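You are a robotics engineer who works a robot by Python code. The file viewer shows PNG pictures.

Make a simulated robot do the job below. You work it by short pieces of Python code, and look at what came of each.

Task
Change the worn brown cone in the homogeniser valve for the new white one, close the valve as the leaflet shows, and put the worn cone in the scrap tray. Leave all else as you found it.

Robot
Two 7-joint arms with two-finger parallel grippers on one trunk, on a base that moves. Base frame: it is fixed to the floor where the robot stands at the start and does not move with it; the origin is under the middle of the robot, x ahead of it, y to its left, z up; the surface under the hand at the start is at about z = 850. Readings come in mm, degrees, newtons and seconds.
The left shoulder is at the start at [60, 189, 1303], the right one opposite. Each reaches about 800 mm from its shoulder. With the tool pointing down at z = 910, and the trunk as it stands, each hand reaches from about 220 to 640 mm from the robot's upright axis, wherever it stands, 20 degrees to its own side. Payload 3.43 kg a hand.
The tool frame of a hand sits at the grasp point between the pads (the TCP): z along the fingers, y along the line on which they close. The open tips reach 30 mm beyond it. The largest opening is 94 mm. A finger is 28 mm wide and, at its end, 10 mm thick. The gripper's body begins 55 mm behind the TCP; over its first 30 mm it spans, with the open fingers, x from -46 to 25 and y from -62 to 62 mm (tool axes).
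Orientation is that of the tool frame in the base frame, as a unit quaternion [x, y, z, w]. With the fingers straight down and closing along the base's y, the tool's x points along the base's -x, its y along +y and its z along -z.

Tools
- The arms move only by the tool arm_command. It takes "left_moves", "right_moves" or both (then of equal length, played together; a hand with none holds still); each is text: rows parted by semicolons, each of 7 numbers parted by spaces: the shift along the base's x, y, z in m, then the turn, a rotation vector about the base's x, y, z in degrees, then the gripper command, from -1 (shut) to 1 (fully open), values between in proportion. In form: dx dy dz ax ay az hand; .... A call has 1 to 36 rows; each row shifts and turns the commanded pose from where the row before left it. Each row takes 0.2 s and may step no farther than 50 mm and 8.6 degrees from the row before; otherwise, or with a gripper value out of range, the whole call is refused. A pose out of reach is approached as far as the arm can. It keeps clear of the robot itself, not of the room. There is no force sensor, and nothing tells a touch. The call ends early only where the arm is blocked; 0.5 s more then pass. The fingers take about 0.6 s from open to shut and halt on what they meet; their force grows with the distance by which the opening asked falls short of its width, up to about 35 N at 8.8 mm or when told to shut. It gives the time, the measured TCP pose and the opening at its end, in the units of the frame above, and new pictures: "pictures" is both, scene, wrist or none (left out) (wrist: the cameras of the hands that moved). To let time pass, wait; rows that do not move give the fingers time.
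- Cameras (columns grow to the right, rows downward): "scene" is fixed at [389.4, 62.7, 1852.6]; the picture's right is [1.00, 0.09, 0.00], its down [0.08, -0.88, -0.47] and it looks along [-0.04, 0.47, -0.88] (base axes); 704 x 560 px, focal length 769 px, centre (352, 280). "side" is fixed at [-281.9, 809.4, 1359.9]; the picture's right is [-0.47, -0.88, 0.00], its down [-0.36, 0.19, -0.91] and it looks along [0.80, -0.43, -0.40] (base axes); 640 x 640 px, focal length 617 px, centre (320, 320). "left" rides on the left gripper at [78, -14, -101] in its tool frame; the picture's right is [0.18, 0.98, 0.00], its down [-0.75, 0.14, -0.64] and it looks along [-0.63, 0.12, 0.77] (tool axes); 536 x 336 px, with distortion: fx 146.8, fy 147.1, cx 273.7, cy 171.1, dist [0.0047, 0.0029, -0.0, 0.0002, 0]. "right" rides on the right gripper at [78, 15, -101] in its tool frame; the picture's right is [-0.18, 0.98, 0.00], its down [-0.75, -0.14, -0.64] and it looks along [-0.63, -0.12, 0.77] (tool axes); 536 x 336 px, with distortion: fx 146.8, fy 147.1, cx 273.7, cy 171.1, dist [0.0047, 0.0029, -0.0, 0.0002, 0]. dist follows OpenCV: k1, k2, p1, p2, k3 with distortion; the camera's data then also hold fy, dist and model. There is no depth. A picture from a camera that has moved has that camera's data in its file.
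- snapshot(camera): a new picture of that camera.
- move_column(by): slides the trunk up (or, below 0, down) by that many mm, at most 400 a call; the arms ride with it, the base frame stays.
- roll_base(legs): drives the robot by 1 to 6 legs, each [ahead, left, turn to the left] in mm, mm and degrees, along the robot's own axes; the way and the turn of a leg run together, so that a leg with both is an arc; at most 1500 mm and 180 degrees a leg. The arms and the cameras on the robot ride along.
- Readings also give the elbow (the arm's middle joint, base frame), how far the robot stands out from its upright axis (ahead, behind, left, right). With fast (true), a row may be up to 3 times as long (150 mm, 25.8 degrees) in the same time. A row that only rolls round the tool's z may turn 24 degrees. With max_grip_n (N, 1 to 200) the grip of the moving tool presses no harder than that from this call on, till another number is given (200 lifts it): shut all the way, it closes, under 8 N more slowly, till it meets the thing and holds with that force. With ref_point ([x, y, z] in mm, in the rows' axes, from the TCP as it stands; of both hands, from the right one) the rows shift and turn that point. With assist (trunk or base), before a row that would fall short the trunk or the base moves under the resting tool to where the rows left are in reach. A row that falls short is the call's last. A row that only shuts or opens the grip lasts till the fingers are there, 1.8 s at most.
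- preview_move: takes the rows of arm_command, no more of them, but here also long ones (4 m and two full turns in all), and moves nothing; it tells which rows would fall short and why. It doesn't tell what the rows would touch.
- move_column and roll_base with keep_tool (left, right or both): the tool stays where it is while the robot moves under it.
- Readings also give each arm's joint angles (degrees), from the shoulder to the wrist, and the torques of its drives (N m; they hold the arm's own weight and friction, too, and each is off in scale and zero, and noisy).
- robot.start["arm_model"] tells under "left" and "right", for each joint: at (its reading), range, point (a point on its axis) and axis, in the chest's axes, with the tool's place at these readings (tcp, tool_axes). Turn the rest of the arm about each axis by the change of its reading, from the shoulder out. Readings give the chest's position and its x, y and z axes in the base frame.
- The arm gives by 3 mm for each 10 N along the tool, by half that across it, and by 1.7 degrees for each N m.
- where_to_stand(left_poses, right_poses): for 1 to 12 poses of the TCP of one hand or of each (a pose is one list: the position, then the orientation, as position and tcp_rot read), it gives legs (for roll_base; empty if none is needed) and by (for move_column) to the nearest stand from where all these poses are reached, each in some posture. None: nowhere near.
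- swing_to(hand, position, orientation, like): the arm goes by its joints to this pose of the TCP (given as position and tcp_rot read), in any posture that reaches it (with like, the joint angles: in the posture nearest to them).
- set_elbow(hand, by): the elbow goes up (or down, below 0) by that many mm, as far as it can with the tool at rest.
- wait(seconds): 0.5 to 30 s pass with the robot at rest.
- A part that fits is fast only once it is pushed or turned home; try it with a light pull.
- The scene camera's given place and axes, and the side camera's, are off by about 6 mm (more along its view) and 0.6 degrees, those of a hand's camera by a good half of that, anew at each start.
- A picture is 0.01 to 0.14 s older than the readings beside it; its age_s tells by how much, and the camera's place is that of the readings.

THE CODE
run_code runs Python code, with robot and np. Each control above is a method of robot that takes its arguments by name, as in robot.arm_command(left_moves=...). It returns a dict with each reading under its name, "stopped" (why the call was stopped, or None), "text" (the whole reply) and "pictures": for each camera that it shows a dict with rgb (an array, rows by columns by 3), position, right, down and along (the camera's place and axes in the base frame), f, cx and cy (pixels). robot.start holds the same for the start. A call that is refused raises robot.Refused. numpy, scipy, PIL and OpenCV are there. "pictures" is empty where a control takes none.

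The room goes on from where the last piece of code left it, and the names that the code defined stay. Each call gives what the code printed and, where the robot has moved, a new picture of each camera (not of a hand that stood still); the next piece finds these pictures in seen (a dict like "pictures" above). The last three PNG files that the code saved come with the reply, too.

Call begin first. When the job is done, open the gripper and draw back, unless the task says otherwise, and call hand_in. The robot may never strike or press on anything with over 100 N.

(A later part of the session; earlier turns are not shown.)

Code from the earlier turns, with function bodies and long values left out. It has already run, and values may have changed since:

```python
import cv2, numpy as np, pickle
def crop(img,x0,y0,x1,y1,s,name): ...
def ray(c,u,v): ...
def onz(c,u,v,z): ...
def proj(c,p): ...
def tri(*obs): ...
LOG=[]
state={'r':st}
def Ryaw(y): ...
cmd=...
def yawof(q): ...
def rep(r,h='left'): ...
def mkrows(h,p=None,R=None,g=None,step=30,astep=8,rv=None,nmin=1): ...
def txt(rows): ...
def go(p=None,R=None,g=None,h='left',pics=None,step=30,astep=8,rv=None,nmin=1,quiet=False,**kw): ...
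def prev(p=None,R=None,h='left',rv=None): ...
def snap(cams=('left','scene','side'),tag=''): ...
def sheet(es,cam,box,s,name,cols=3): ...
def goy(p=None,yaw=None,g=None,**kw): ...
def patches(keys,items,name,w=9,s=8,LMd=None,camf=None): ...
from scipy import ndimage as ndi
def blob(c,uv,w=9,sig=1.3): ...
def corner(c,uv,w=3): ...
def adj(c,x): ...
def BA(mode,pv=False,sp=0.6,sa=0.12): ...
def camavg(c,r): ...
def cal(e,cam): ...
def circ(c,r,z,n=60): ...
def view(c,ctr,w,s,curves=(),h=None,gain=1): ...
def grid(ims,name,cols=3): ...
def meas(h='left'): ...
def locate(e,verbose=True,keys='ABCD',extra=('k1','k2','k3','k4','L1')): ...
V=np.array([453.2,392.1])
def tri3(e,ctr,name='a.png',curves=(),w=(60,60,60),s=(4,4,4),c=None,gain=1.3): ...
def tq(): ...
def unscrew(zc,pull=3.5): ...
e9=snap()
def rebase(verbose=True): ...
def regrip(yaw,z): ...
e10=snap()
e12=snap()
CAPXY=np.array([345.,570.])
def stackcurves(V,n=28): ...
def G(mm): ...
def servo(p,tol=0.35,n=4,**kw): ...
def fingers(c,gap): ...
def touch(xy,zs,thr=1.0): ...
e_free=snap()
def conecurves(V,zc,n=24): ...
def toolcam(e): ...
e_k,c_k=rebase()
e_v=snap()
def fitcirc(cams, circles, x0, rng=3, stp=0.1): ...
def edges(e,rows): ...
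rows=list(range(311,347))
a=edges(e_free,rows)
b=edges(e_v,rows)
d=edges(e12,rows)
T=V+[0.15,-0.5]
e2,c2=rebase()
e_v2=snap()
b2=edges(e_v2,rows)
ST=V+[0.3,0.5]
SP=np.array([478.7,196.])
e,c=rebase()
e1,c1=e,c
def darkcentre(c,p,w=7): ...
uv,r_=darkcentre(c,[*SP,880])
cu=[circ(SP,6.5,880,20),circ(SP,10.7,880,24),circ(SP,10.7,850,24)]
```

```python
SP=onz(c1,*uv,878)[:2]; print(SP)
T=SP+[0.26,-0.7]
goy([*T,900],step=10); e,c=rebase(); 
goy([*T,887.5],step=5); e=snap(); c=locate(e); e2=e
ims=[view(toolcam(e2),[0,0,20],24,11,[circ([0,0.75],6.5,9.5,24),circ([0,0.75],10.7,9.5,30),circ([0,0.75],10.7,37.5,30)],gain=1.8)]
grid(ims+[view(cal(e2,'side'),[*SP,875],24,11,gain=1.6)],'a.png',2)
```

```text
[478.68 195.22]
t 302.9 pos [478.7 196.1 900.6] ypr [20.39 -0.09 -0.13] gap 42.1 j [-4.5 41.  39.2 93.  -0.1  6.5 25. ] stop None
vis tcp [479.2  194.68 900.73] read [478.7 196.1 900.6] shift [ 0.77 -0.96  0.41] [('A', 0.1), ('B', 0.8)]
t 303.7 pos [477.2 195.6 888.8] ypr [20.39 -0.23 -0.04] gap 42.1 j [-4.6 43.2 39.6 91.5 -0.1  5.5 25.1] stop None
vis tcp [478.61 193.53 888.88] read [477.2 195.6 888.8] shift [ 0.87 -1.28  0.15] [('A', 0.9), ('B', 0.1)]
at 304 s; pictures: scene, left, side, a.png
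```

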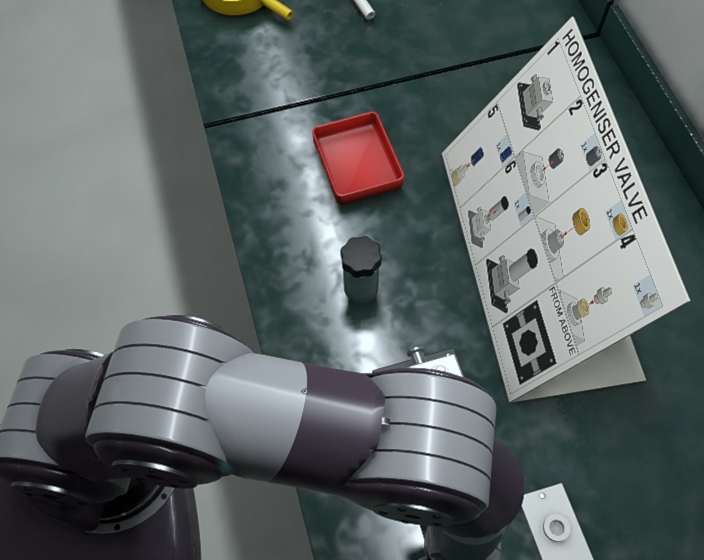

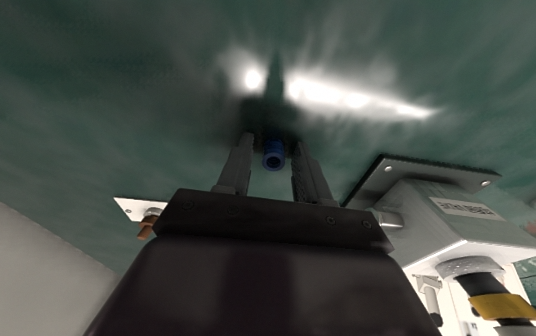

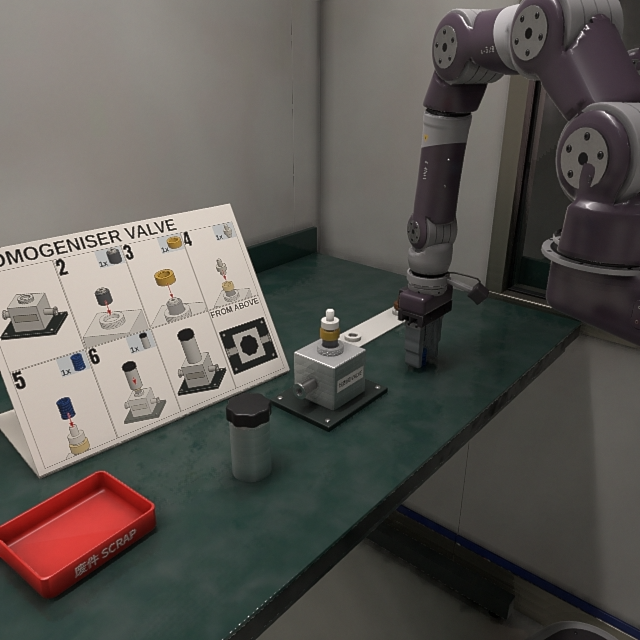

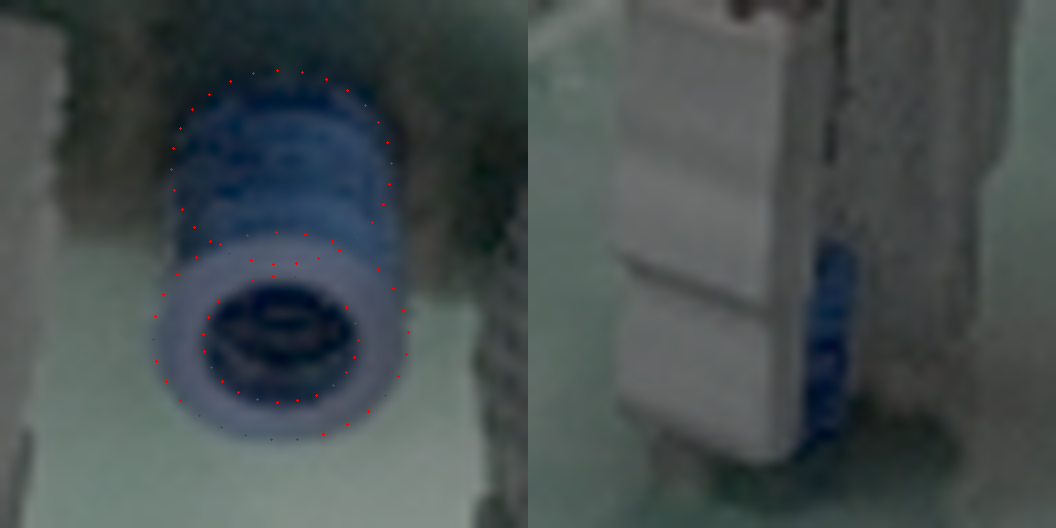

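```python
goy(g=-1,max_grip_n=16); e=snap(); c=locate(e); zg=(c['tcp'][2]+meas()[2])/2; dB=zg-848.7; print('bottom below tcp',dB)
goy(cmd['left'][0]+[0,0,30],step=8); goy([*SP,1085])
T=ST+[0.26,-0.7]-0.5*np.array([0.94,0.35])
goy([*T,1085]); e,c=rebase(); goy([*T,1055],step=10); e,c=servo([*T,1000.5+dB+5],n=4); e1,c1=e,c
zb=c['tcp'][2]-dB
cu=[circ(ST,10.7,zb,24),circ(ST,5.7,1000.5,14),circ(ST,12.7,984.5,24)]
grid([view(cal(e,'side'),[*ST,1003],24,12,cu,gain=1.3),view(c,[*ST,1003],24,12,cu+[circ(ST,6.5,zb+29,20)],gain=1.5),view(cal(e,'scene'),[*ST,1003],24,12,cu,gain=1.5),
 view(toolcam(e),[0,0,20],24,12,[circ([0,0.75],6.5,dB-29,24),circ([0,0.75],10.7,dB-29,30),circ([0,0.75],10.7,dB,30)],gain=1.8)],'a.png',2)
```

```text
t 305.2 pos [477.2 195.9 888.8] ypr [20.28  0.11  0.02] gap 21.1 j [-4.5 43.3 39.4 91.3  0.4  6.  24.5] stop None
vis tcp [478.27 195.98 887.31] read [477.2 195.9 888.8] shift [ 1.03  0.62 -1.1 ] [('A', 0.2), ('B', 0.1)]
bottom below tcp 39.35581165695328
t 306.5 pos [477.6 194.  918.1] ypr [20.51 -0.32 -0.17] gap 21.1 j [-4.7 37.8 38.8 95.3 -0.2  7.8 25.3] stop None
t 308.1 pos [ 477.9  195.1 1085.8] ypr [20.51 -0.32 -0.17] gap 21.1 j [ -4.5  13.   28.7 108.4   0.   29.5  25. ] stop None
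t 310.1 pos [ 451.6  392.8 1084.7] ypr [20.51 -0.32 -0.17] gap 21.1 j [ 29.1  15.6  27.8 104.7   0.3  31.6  -9. ] stop None
vis tcp [ 451.43  392.86 1085.42] read [ 451.6  392.8 1084.7] shift [-0.22  0.28  0.05] [('A', 0.1), ('B', 0.1), ('C', 0.1), ('D', 0.1), ('k1', 0.0), ('k2', 0.2), ('k3', 0.1), ('k4', 4.2)]
t 311.3 pos [ 454.4  392.4 1054.8] ypr [20.51 -0.3  -0.29] gap 21.1 j [ 28.8  19.4  29.9 103.2   0.4  27.2  -8.8] stop None
  servo err [ -1.12   0.63 -10.46] read [1.11 0.67 9.94]
  servo err [-0.25 -0.23 -1.43] read [-0.69  0.38  1.44]
  servo err [ 0.06  0.4  -0.07] read [ 0.41 -0.43  0.54]
  servo err [-0.23 -0.3   0.42] read [ 0.21 -0.12  0.74]
at 313 s; pictures: scene, left, side, a.png
```

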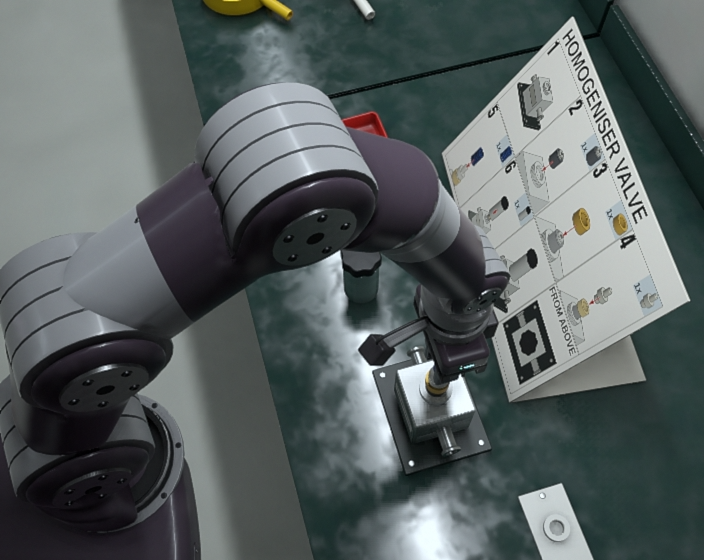

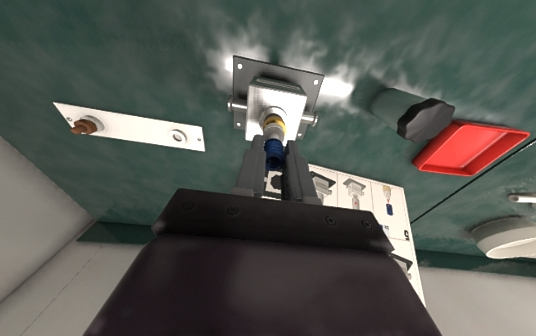

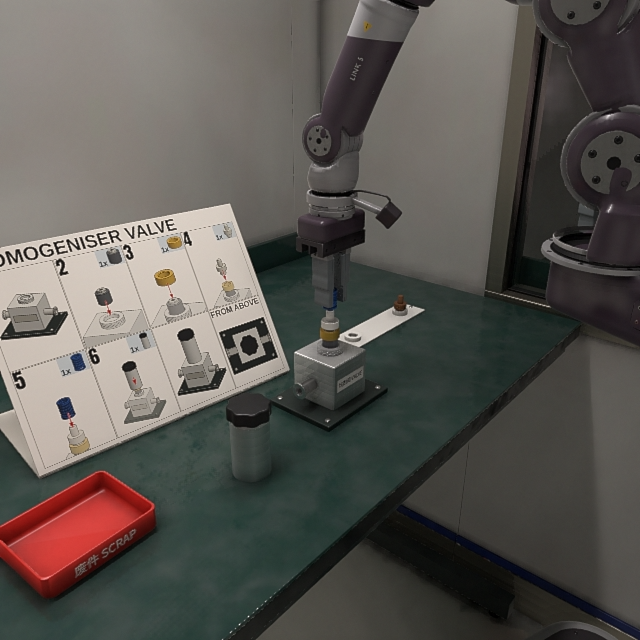

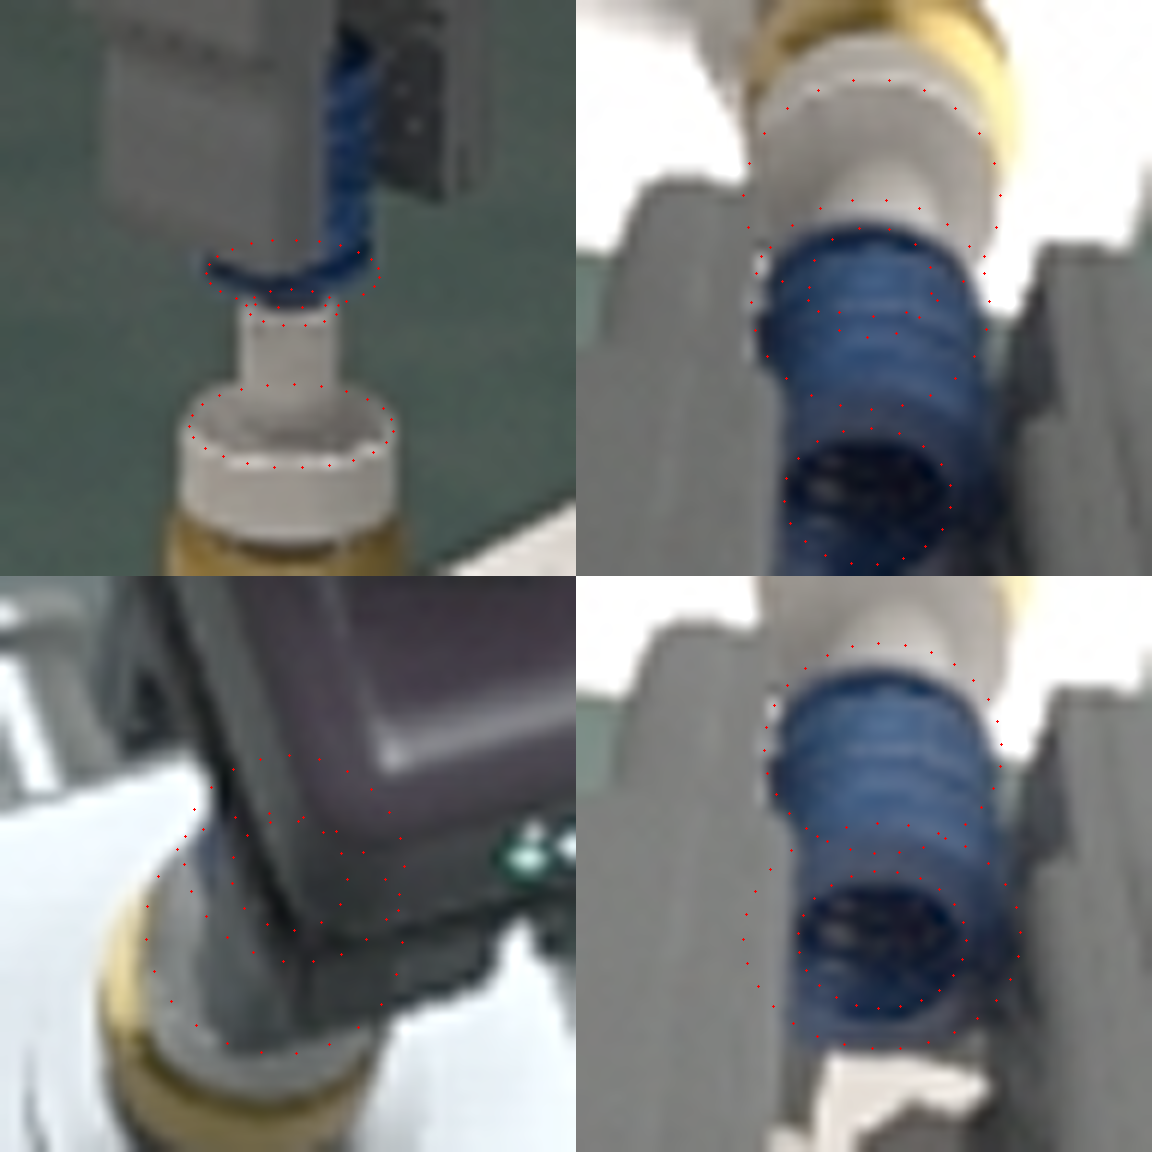

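```python
T=cmd['left'][0][:2]+[-0.7,0.05]; print(T)
out=touch(T,[1042,1040,1038,1036],thr=2)
e=snap(); c=locate(e)
grid([view(cal(e,'side'),[*ST,998],24,12,gain=1.3),view(c,[*ST,998],24,12,gain=1.5)],'a.png',2)
```

```text
[452.82 392.07]
1042 [ 453.3  391.2 1041.9] [  0.65 -11.01  -7.94  -2.55   0.19  -0.12   0.31]
1040 [ 452.6  392.1 1039.1] [  1.15 -10.85  -8.01  -2.81   0.28  -0.18   0.27]
1038 [ 452.3  392.5 1037.9] [  0.74 -11.02  -7.95  -2.54   0.24  -0.11   0.27]
1036 [ 452.9  391.6 1035.5] [  0.84 -11.37  -8.01  -2.51   0.21  -0.14   0.26]
vis tcp [ 452.32  391.56 1036.38] read [ 452.9  391.6 1035.5] shift [-0.86  0.56  0.4 ] [('A', 0.3), ('B', 0.1), ('C', 0.1), ('D', 0.2), ('k1', 0.1), ('k2', 0.3), ('k3', 0.0)]
at 315 s; pictures: scene, left, side, a.png
```

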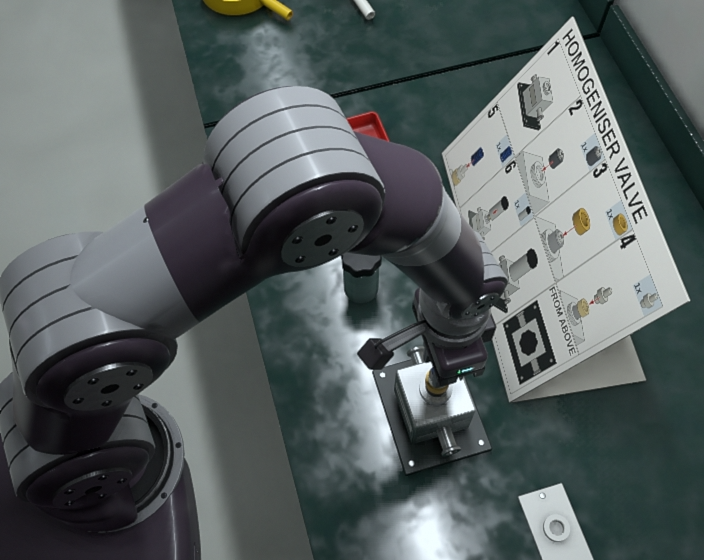

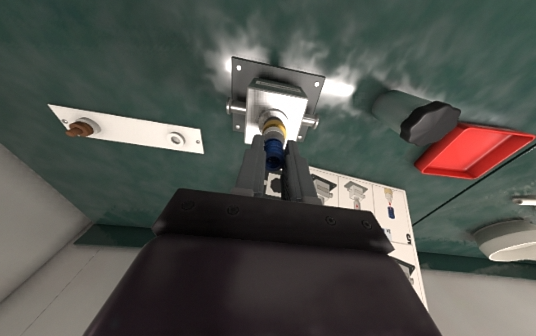

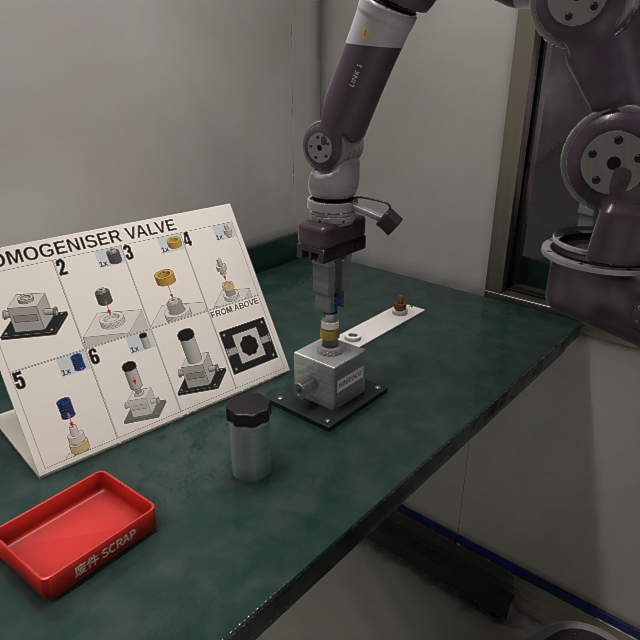

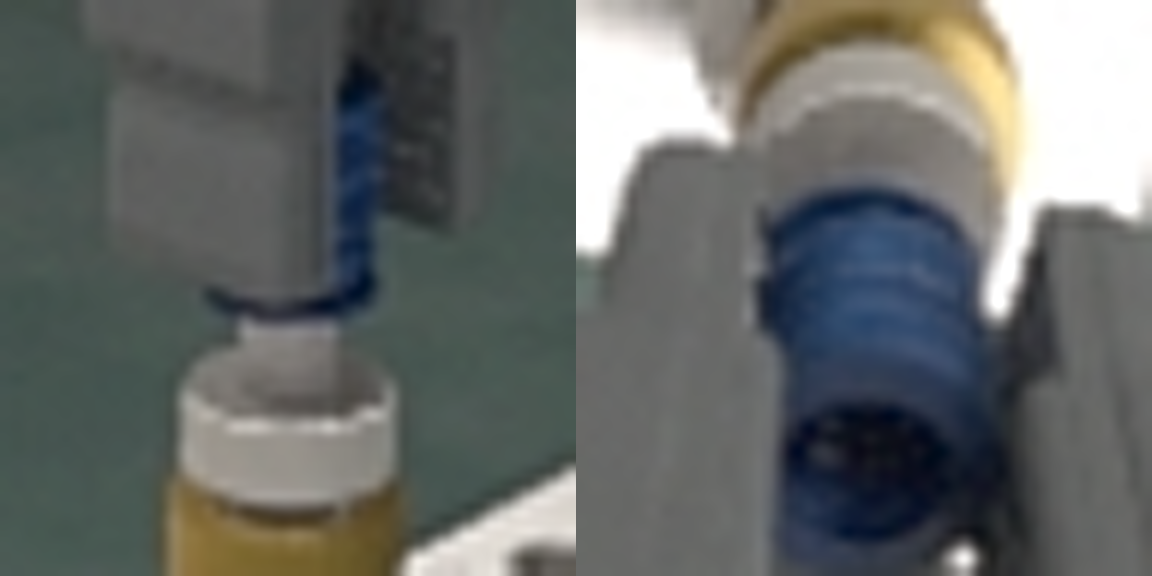

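```python
out=touch(T,[1032,1028,1025,1023.5,1022.3,1021.3],thr=1.6)
e=snap(); c=locate(e)
grid([view(cal(e,'side'),[*ST,992],24,12,gain=1.3),view(c,[*ST,992],24,12,gain=1.5)],'a.png',2)
```

```text
1032 [ 453.5  392.9 1030.8] [  0.46 -10.9   -7.89  -2.69   0.17  -0.07   0.3 ]
1028 [ 453.3  392.5 1027.7] [  0.75 -11.73  -8.06  -2.19   0.21  -0.09   0.3 ]
1025 [ 453.   390.6 1024.4] [  0.69 -11.6   -7.89  -2.53   0.24  -0.09   0.29]
1023.5 [ 452.1  391.7 1024.7] [  1.25 -11.2   -7.88  -2.47   0.21  -0.1    0.28]
1022.3 [ 452.1  391.6 1024.7] [  0.24 -10.4   -6.95  -1.82   0.26  -0.15   0.27]
vis tcp [ 452.32  392.09 1024.27] read [ 452.1  391.6 1024.7] shift [-0.13  0.46  0.01] [('A', 0.3), ('B', 0.1), ('C', 0.1), ('D', 1.1), ('k1', 0.2), ('k2', 0.4), ('k3', 0.0), ('k4', 2.1)]
at 318 s; pictures: scene, left, side, a.png
```

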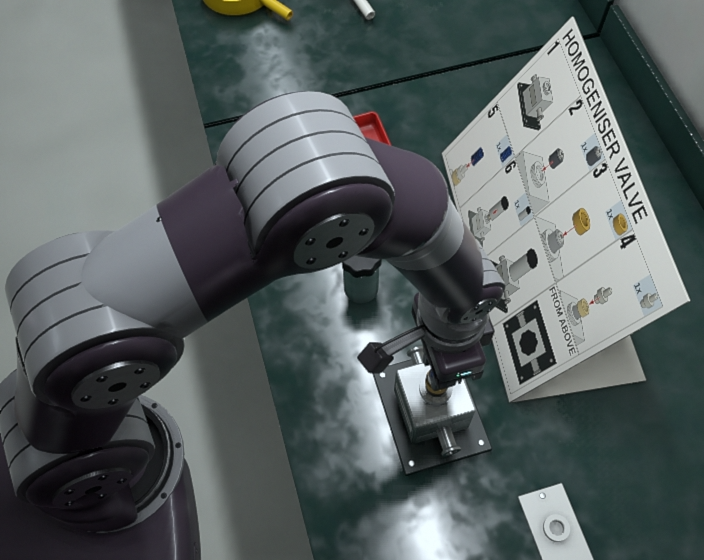

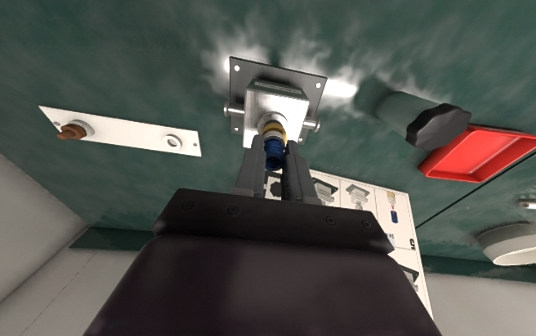

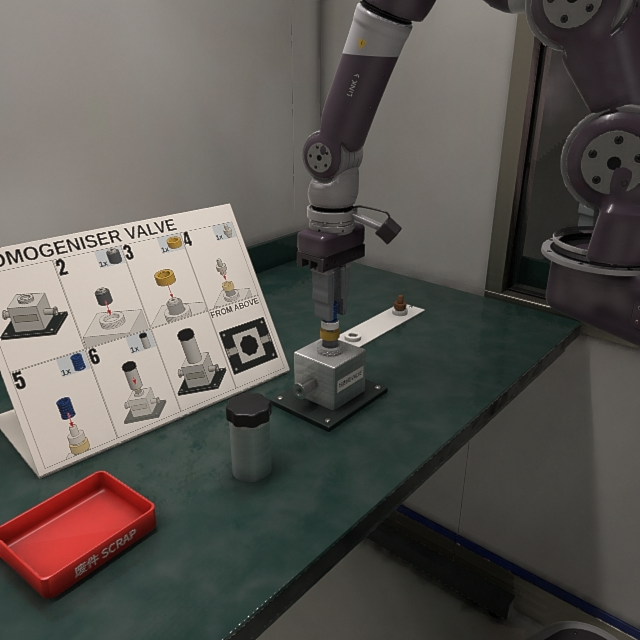

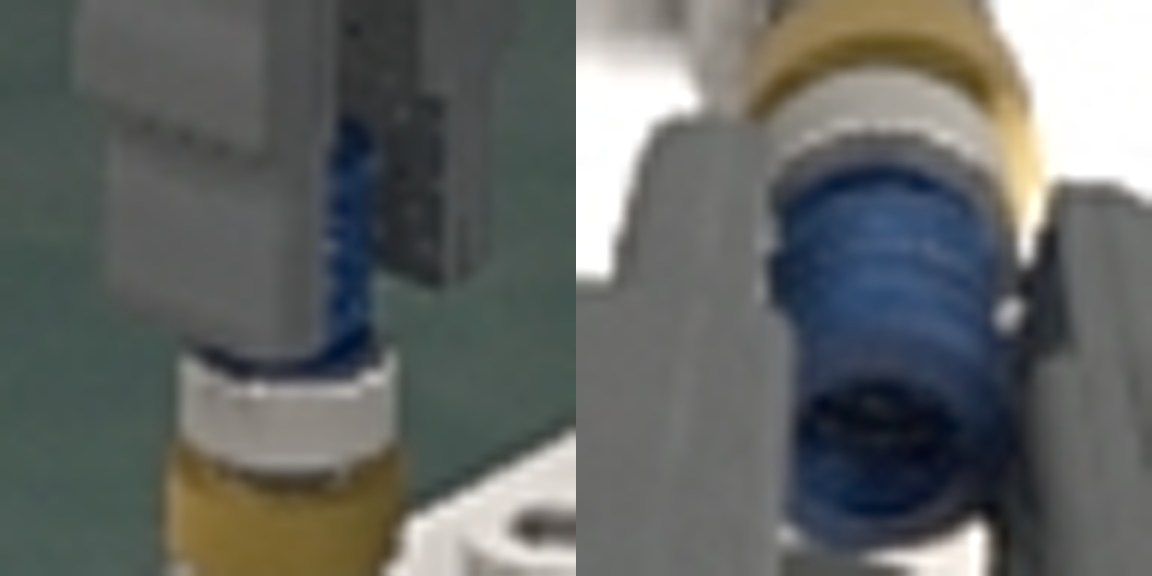

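```python
goy([*T,1023.8],quiet=True); goy(g=G(26),quiet=True); goy(g=G(45),quiet=True); goy([*V,1058],step=8); e_s,c_s=rebase()
goy([*V,1090],g=1); goy([*CAPXY,1090],10.5); e_s2,c=rebase()
cu=stackcurves(V)
grid([view(cal(e_s2,'side'),[*V,980],36,8,cu,gain=1.3),view(cal(e12,'side'),[*V,980],36,8,cu,gain=1.3),view(cal(e_s2,'scene'),[*V,980],36,8,cu,gain=1.2),view(c_s,[*V,990],28,10,cu,gain=1.3)],'a.png',2)
```

```text
t 321.4 pos [ 454.1  392.3 1057.8] ypr [20.51  0.04 -0.23] gap 44.9 j [ 29.   19.2  29.7 103.1   0.4  27.9  -8.9] stop None
vis tcp [ 453.24  392.17 1057.65] read [ 454.1  392.3 1057.8] shift [-0.78  0.15 -0.19] [('A', 0.2), ('B', 0.1), ('C', 0.2), ('D', 0.2), ('k1', 0.1), ('k2', 0.2), ('k3', 0.1), ('L1', 0.1)]
t 322.5 pos [ 452.8  392.4 1089.6] ypr [20.51  0.04 -0.23] gap 93.7 j [ 29.1  15.6  27.4 104.2   0.4  33.   -9. ] stop None
t 324.4 pos [ 344.5  570.1 1089.9] ypr [10.78 -0.47  0.07] gap 93.7 j [ 60.4  23.4  24.1  93.9   0.4  38.3 -50.1] stop None
vis tcp [ 342.84  570.05 1090.46] read [ 344.5  570.1 1089.9] shift [-1.08  0.79  0.1 ] [('A', 0.2), ('B', 0.3), ('k2', 0.1), ('k3', 0.1)]
at 324 s; pictures: scene, left, side, a.png
```

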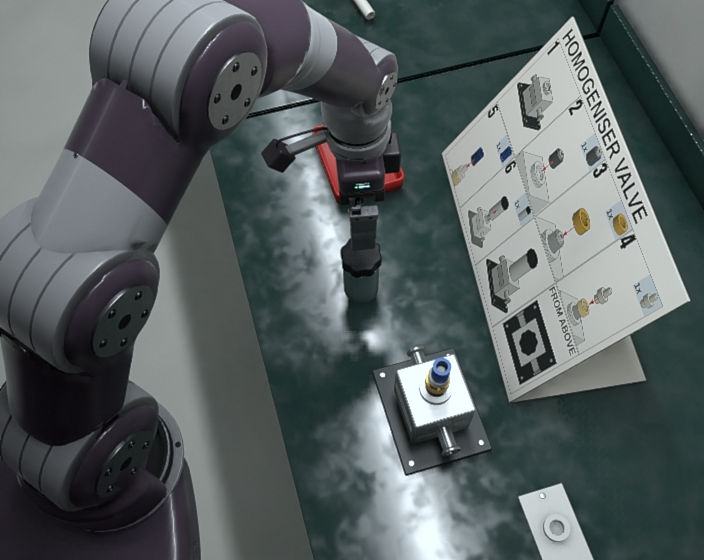

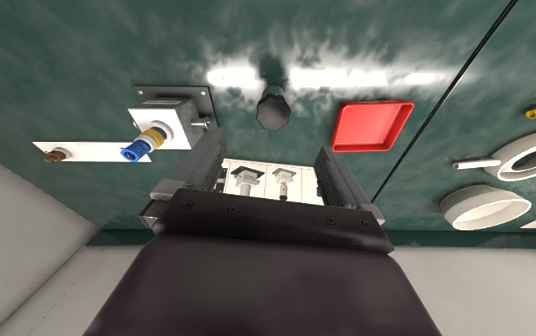

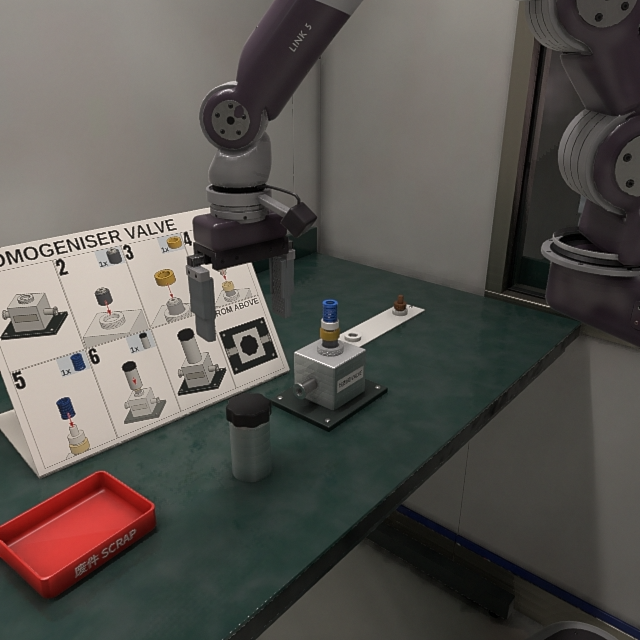

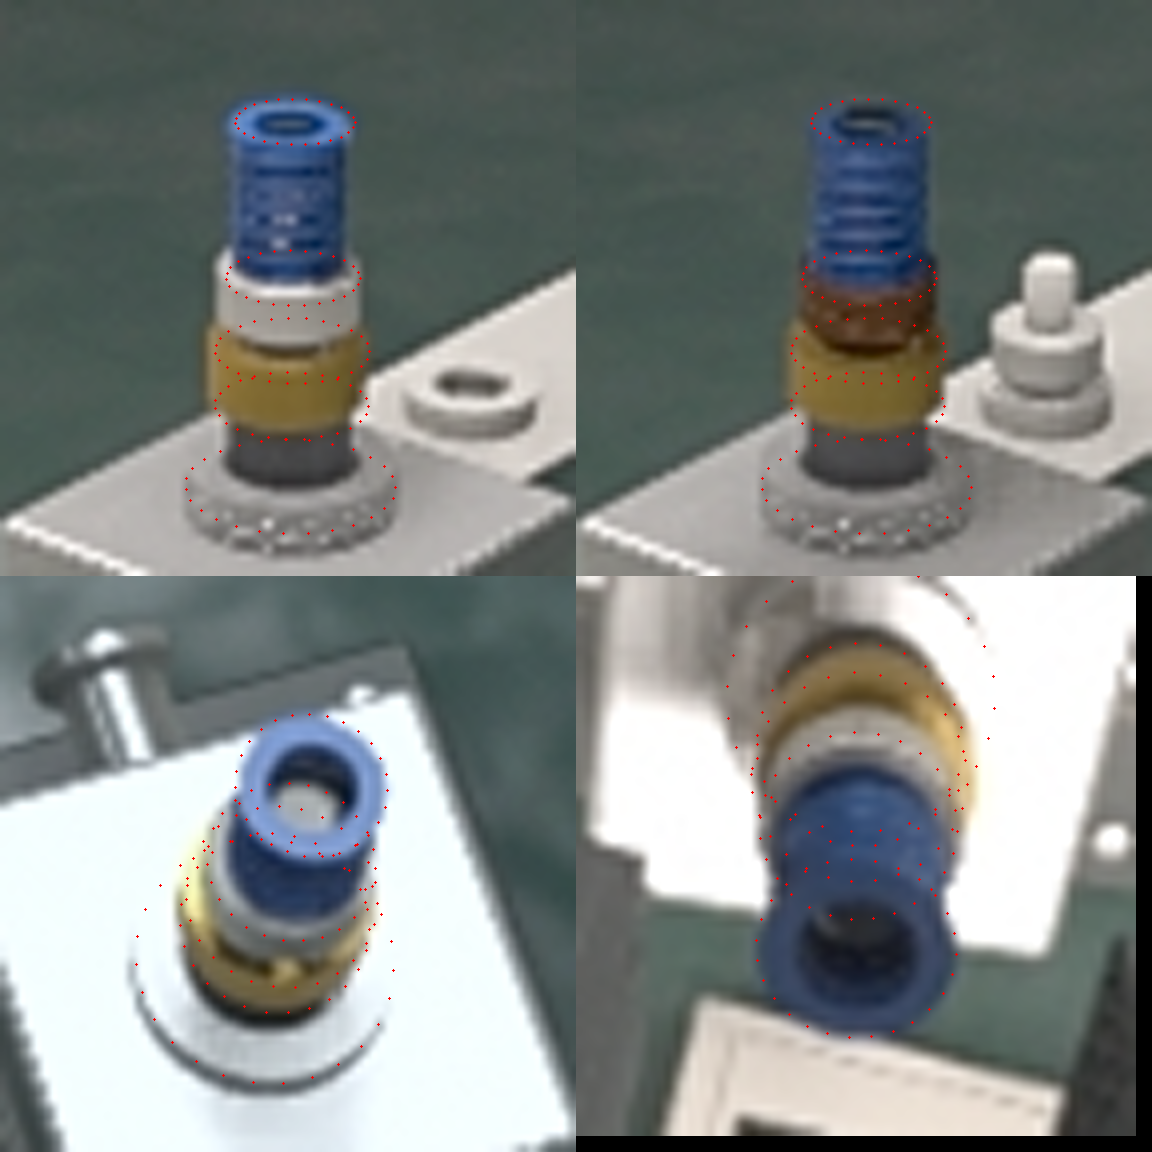

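```python
goy([*CAPXY,1030],10.5)
r=robot.move_column(by=46); state['r']=r; rep(r); print(r['chest position']); cmd['right'][0]=meas('right'); e,c=rebase()
e_held=e12
T=np.array([345.3,569.9])
goy([*T,990],10.5); e,c=rebase(); goy([*T,938.3],10.5,step=12); e,c=servo([*T,938.3],tol=0.5,n=3)
cu=[circ([0,0.75],27,-11,40),circ([0,0.75],25,89,40)]
grid([view(toolcam(e),[0,0,20],50,6,cu,gain=1.8),view(toolcam(e_held),[0,0,20],50,6,cu,gain=1.8)],'a.png',2)
```

```text
t 325.6 pos [ 347.1  569.8 1030.4] ypr [10.21 -0.22 -0.13] gap 93.7 j [ 60.   30.5  27.6  91.2   0.4  30.7 -50.2] stop None
t 326.8 pos [ 346.7  571.1 1074.9] ypr [10.21 -0.22 -0.13] gap 93.7 j [ 60.   31.8  24.6  93.2   0.4  30.3 -50.1] stop None
[84.6, 34.2, 1303.6]
vis tcp [ 346.97  570.28 1074.61] read [ 346.7  571.1 1074.9] shift [-0.04  0.25  0.03] [('A', 0.0), ('B', 0.0), ('k2', 0.2), ('k3', 0.0)]
t 327.9 pos [343.6 571.4 990.8] ypr [10.67  0.04 -0.46] gap 93.7 j [ 60.3  43.5  28.2  86.8   0.6  21.7 -50.2] stop None
vis tcp [344.16 571.09 990.86] read [343.6 571.4 990.8] shift [0.15 0.28 0.54] [('A', 0.1), ('B', 0.1)]
t 330.1 pos [345.6 569.  939.3] ypr [10.78  0.02 -0.23] gap 93.7 j [ 60.   51.5  29.5  81.6   0.7  17.6 -50. ] stop None
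  servo err [-0.4   2.17 -0.86] read [ 0.3 -0.9  1. ]
  servo err [-0.2  0.1  0.3] read [-0.3  0.   0.5]
at 331 s; pictures: scene, right, left, side, a.png
```

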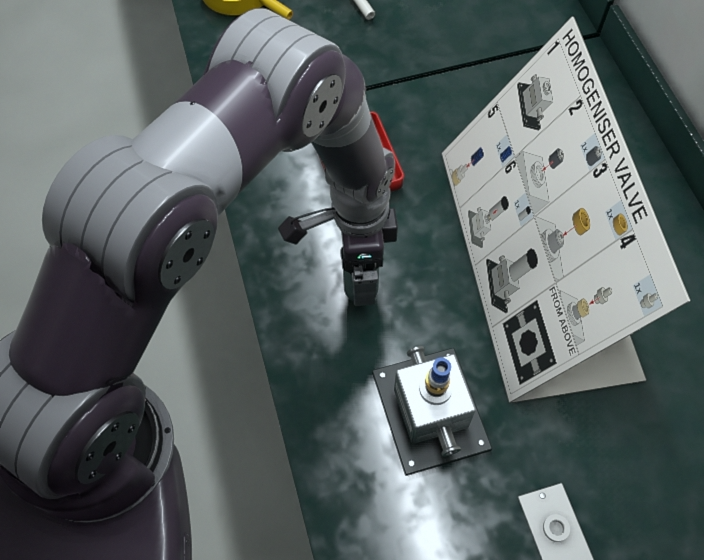

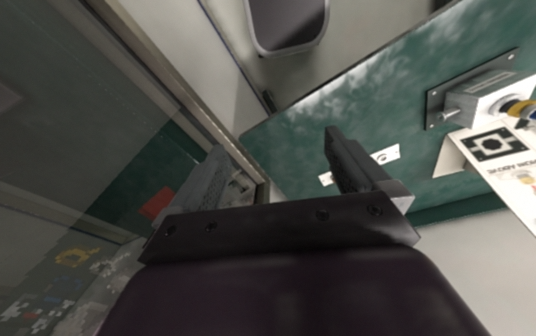

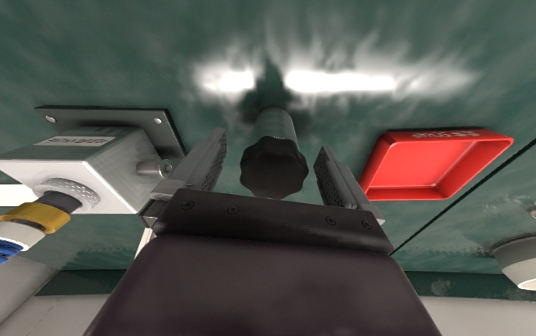

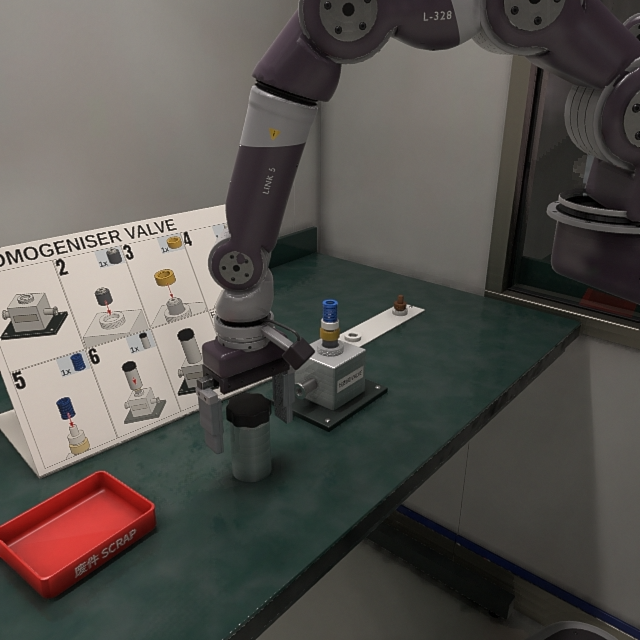

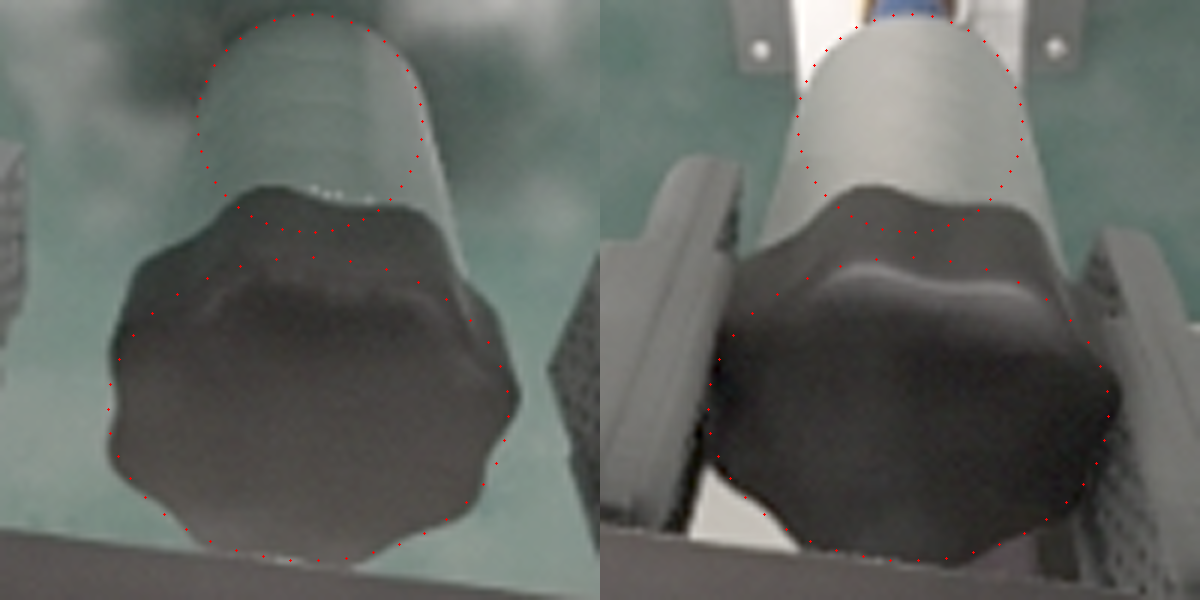

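```python
goy(g=-1,max_grip_n=200); e=snap(); c=locate(e)
goy(cmd['left'][0]+[0,0,20],step=6); goy([*CAPXY,1147]); goy(None,100.5)
T=np.array([453.2,392.4])
goy([*T,1147],190.5); e,c=rebase(); goy([*T,1120],190.5,step=10); e,c=servo([*T,1120],n=3)
zb=c['tcp'][2]-89
cu=[circ(V,25,zb),circ(V,10.7,1013.5,20)]
grid([view(cal(e,'side'),[*V,1020],40,7,cu,gain=1.3),view(cal(e,'scene'),[*V,1020],40,7,cu,gain=1.5),view(c,[*V,1020],40,7,cu,gain=1.3)],'a.png',3)
```

```text
t 331.7 pos [345.3 569.9 938.8] ypr [10.67  0.01 -0.11] gap 57.3 j [ 60.   51.8  29.3  81.2   0.2  17.9 -49.6] stop None
vis tcp [345.11 569.85 938.14] read [345.3 569.9 938.8] shift [ 0.4   0.29 -0.45] [('A', 0.8), ('B', 0.1), ('D', 0.1), ('k1', 1.9)]
t 332.9 pos [345.2 571.6 958.1] ypr [10.67  0.14 -0.22] gap 57.3 j [ 60.   48.5  29.1  83.4   0.2  19.3 -49.6] stop None
t 334.8 pos [ 342.4  569.9 1146.6] ypr [10.67  0.28 -0.55] gap 57.3 j [ 60.3  23.6  21.2  94.9   0.1  40.6 -49.7] stop None
t 337.6 pos [ 344.5  569.8 1147.6] ypr [100.55   0.1   -0.23] gap 57.3 j [60.1 23.  21.8 95.   0.4 39.9 40.1] stop None
t 340.6 pos [ 454.9  392.7 1145.9] ypr [-169.44   -0.33   -0.15] gap 57.3 j [ 28.7  14.7  25.6 104.9  -0.6  35.  162.3] stop None
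vis tcp [ 453.55  392.22 1148.01] read [ 454.9  392.7 1145.9] shift [ 0.01 -0.31  1.54] [('A', 0.3), ('B', 0.2), ('C', 0.1), ('D', 0.1), ('k1', 0.1), ('k2', 0.1), ('k3', 0.1), ('L1', 1.0)]
t 341.8 pos [ 451.7  393.3 1117.8] ypr [-169.56   -0.21   -0.25] gap 57.3 j [ 28.8  17.6  27.8 104.4  -0.7  30.3 162.2] stop None
  servo err [ 1.51 -0.69  1.09] read [-1.5  0.9 -2.2]
  servo err [-0.11 -0.19 -0.32] read [-0.1 -0.3  0.5]
at 343 s; pictures: scene, left, side, a.png
```

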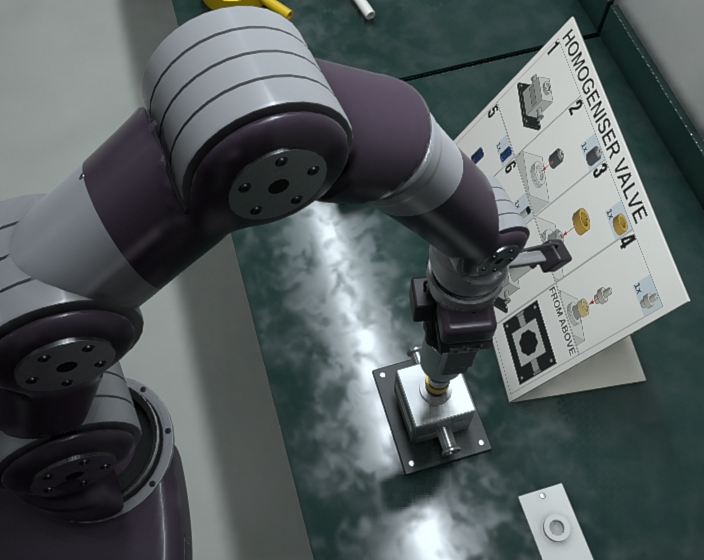

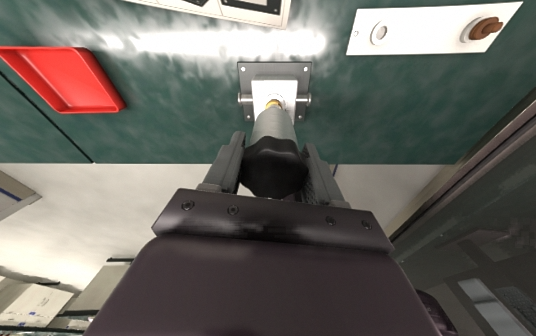

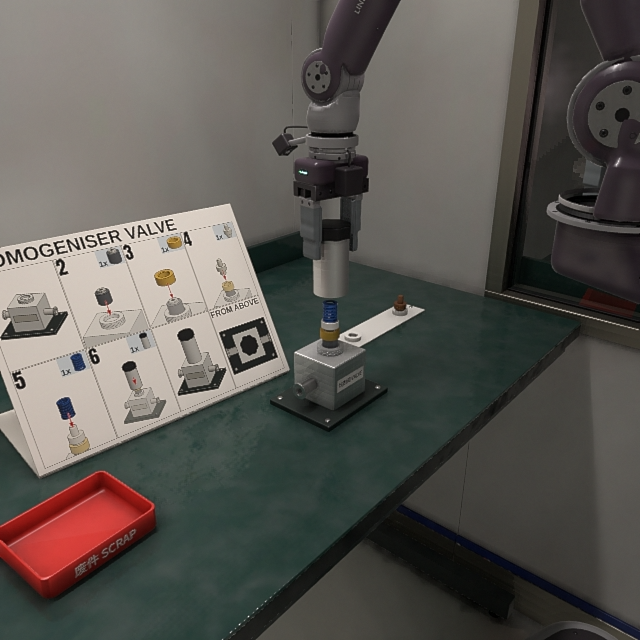

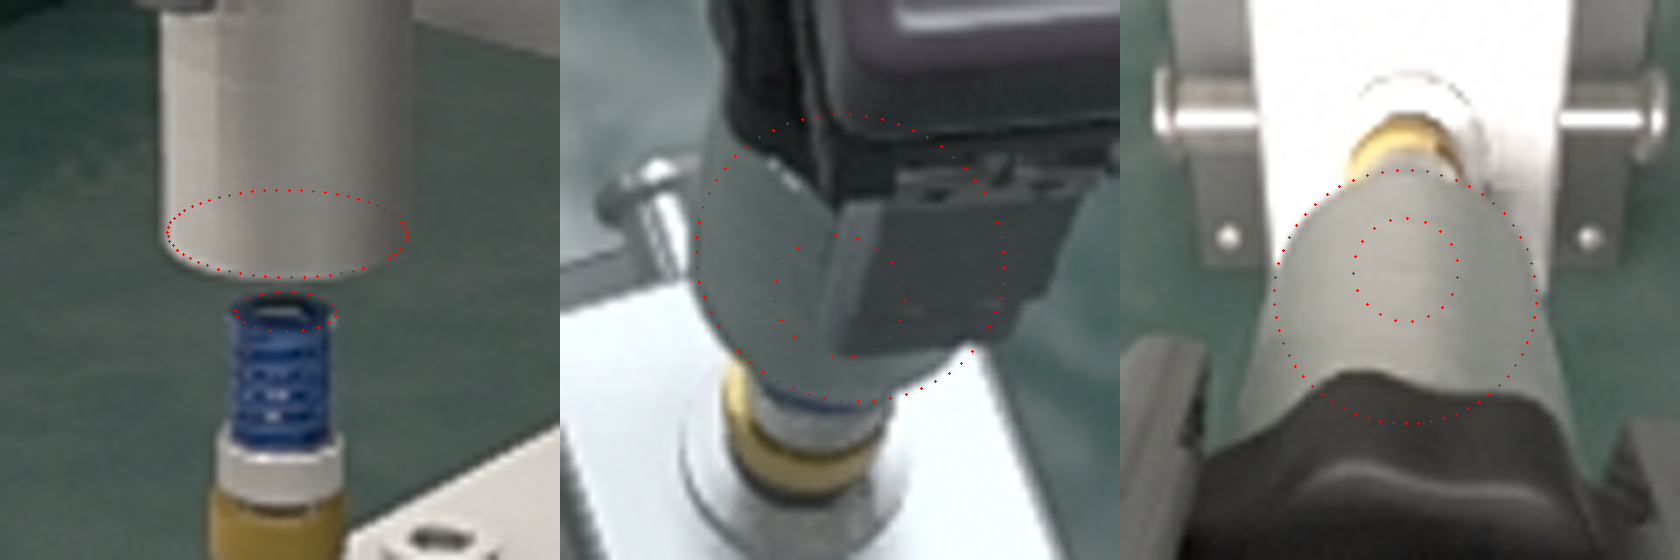

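```python
goy([*T,1075],step=6); print(tq()); goy([*T,1042],step=5); print(tq())
e,c=servo([*T,1040],n=3,tol=0.4); e1=e
out=touch(T,[1036,1033,1031,1029.5,1028,1026.5],thr=1.8)
e=snap(); c=locate(e); e2=e
sheet([e1,e2,e10,e9],'side',(305,275,360,370),7,'b.png',4)
```

```text
t 345.1 pos [ 453.8  391.7 1075. ] ypr [-169.56   -0.33   -0.15] gap 57.3 j [ 28.7  23.1  30.9 102.1  -0.8  23.9 162.5] stop None
[  1.29 -13.04  -8.89  -2.84   0.2   -0.14   0.24]
t 346.9 pos [ 453.3  391.6 1040. ] ypr [-169.56   -0.21   -0.25] gap 57.3 j [ 28.6  27.8  33.1  99.7  -1.   19.5 162.7] stop None
[  0.68 -13.47  -8.99  -2.91   0.16  -0.1    0.29]
  servo err [ 0.09  0.15 -0.63] read [ 0.1 -0.8  0. ]
1036 [ 454.3  392.8 1036. ] [  0.57 -13.66  -9.05  -2.43   0.21  -0.13   0.29]
1033 [ 453.4  393.  1034.2] [  0.96 -12.86  -9.21  -2.83   0.28  -0.06   0.3 ]
1031 [ 453.5  393.  1033.7] [  0.64 -12.09  -7.84  -2.24   0.34  -0.24   0.26]
vis tcp [ 452.6   393.37 1034.71] read [ 453.5  393.  1033.7] shift [-0.05  0.32  1.4 ] [('A', 0.5), ('B', 0.2), ('C', 0.2), ('D', 0.7), ('k1', 0.2), ('L1', 2.5)]
at 349 s; pictures: scene, left, side, b.png
```

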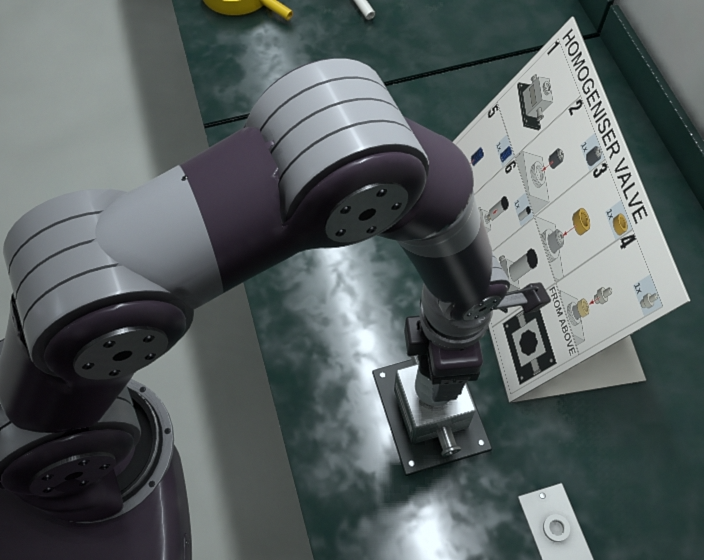

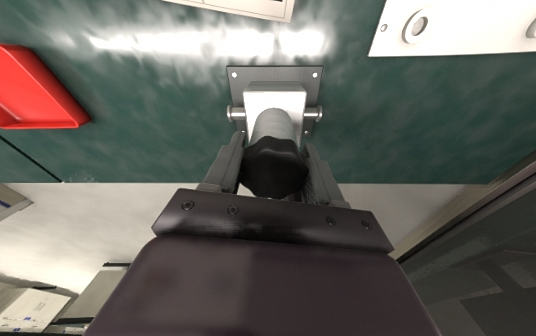

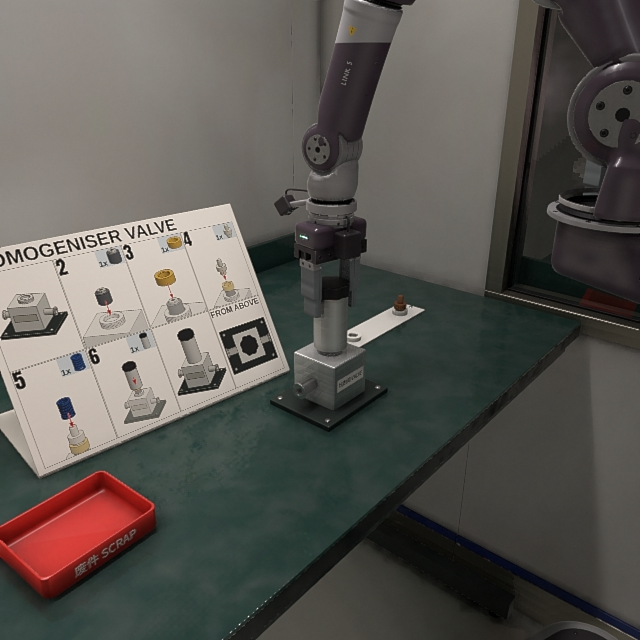

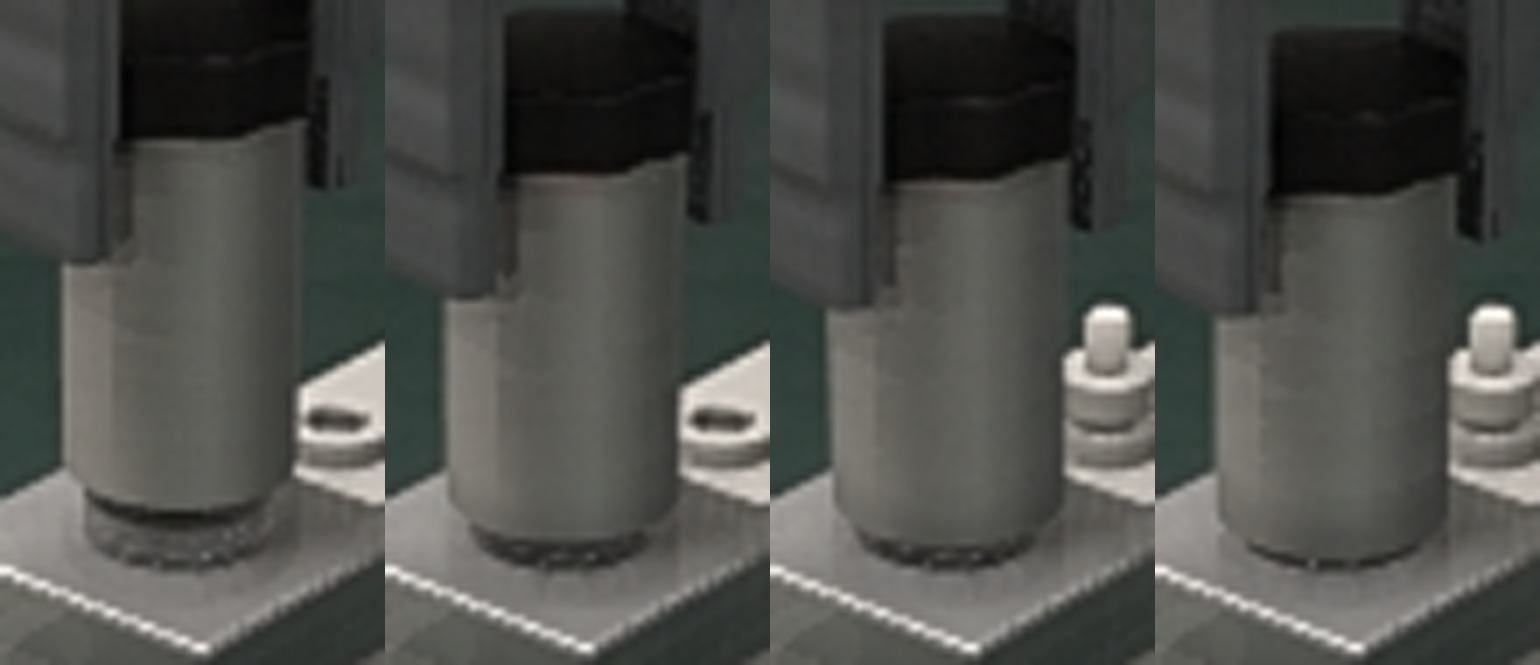

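```python
cs=[]
ims=[]
for ee,dz in ((e9,5.2),(e10,8.6),(e2,9.8)):
    cu=[circ(V,25,934+dz,40)]
    ims.append(view(cal(ee,'scene'),[*V,950],26,10,cu,gain=1.2))
for ee,dz in ((e9,5.2),(e10,8.6),(e2,9.8)):
    cu=[circ(V,25,934+dz,40)]
    ims.append(view(locate(ee),[*V,950],26,10,cu,gain=1.0))
grid(ims,'a.png',3)
print(yawof(e9['r']['left_tcp_rot']),yawof(e10['r']['left_tcp_rot']),yawof(e2['r']['left_tcp_rot']))
```

```text
vis tcp [ 453.    392.04 1029.32] read [ 453.6  391.4 1029. ] shift [0.16 0.41 0.33] [('B', 0.3), ('C', 0.3), ('D', 0.1), ('k1', 0.1), ('L1', 3.2)]
vis tcp [ 454.34  392.45 1030.98] read [ 455.1  392.5 1030.8] shift [-0.44 -0.67  0.16] [('B', 0.4), ('C', 0.3), ('D', 0.0), ('k1', 0.0)]
vis tcp [ 452.6   393.37 1034.71] read [ 453.5  393.  1033.7] shift [-0.05  0.32  1.4 ] [('A', 0.5), ('B', 0.2), ('C', 0.2), ('D', 0.7), ('k1', 0.2), ('L1', 2.5)]
[-170.94    0.12   -0.11] [-169.79   -0.47    0.07] [-169.56   -0.21   -0.25]
at 349 s; pictures: a.png
```

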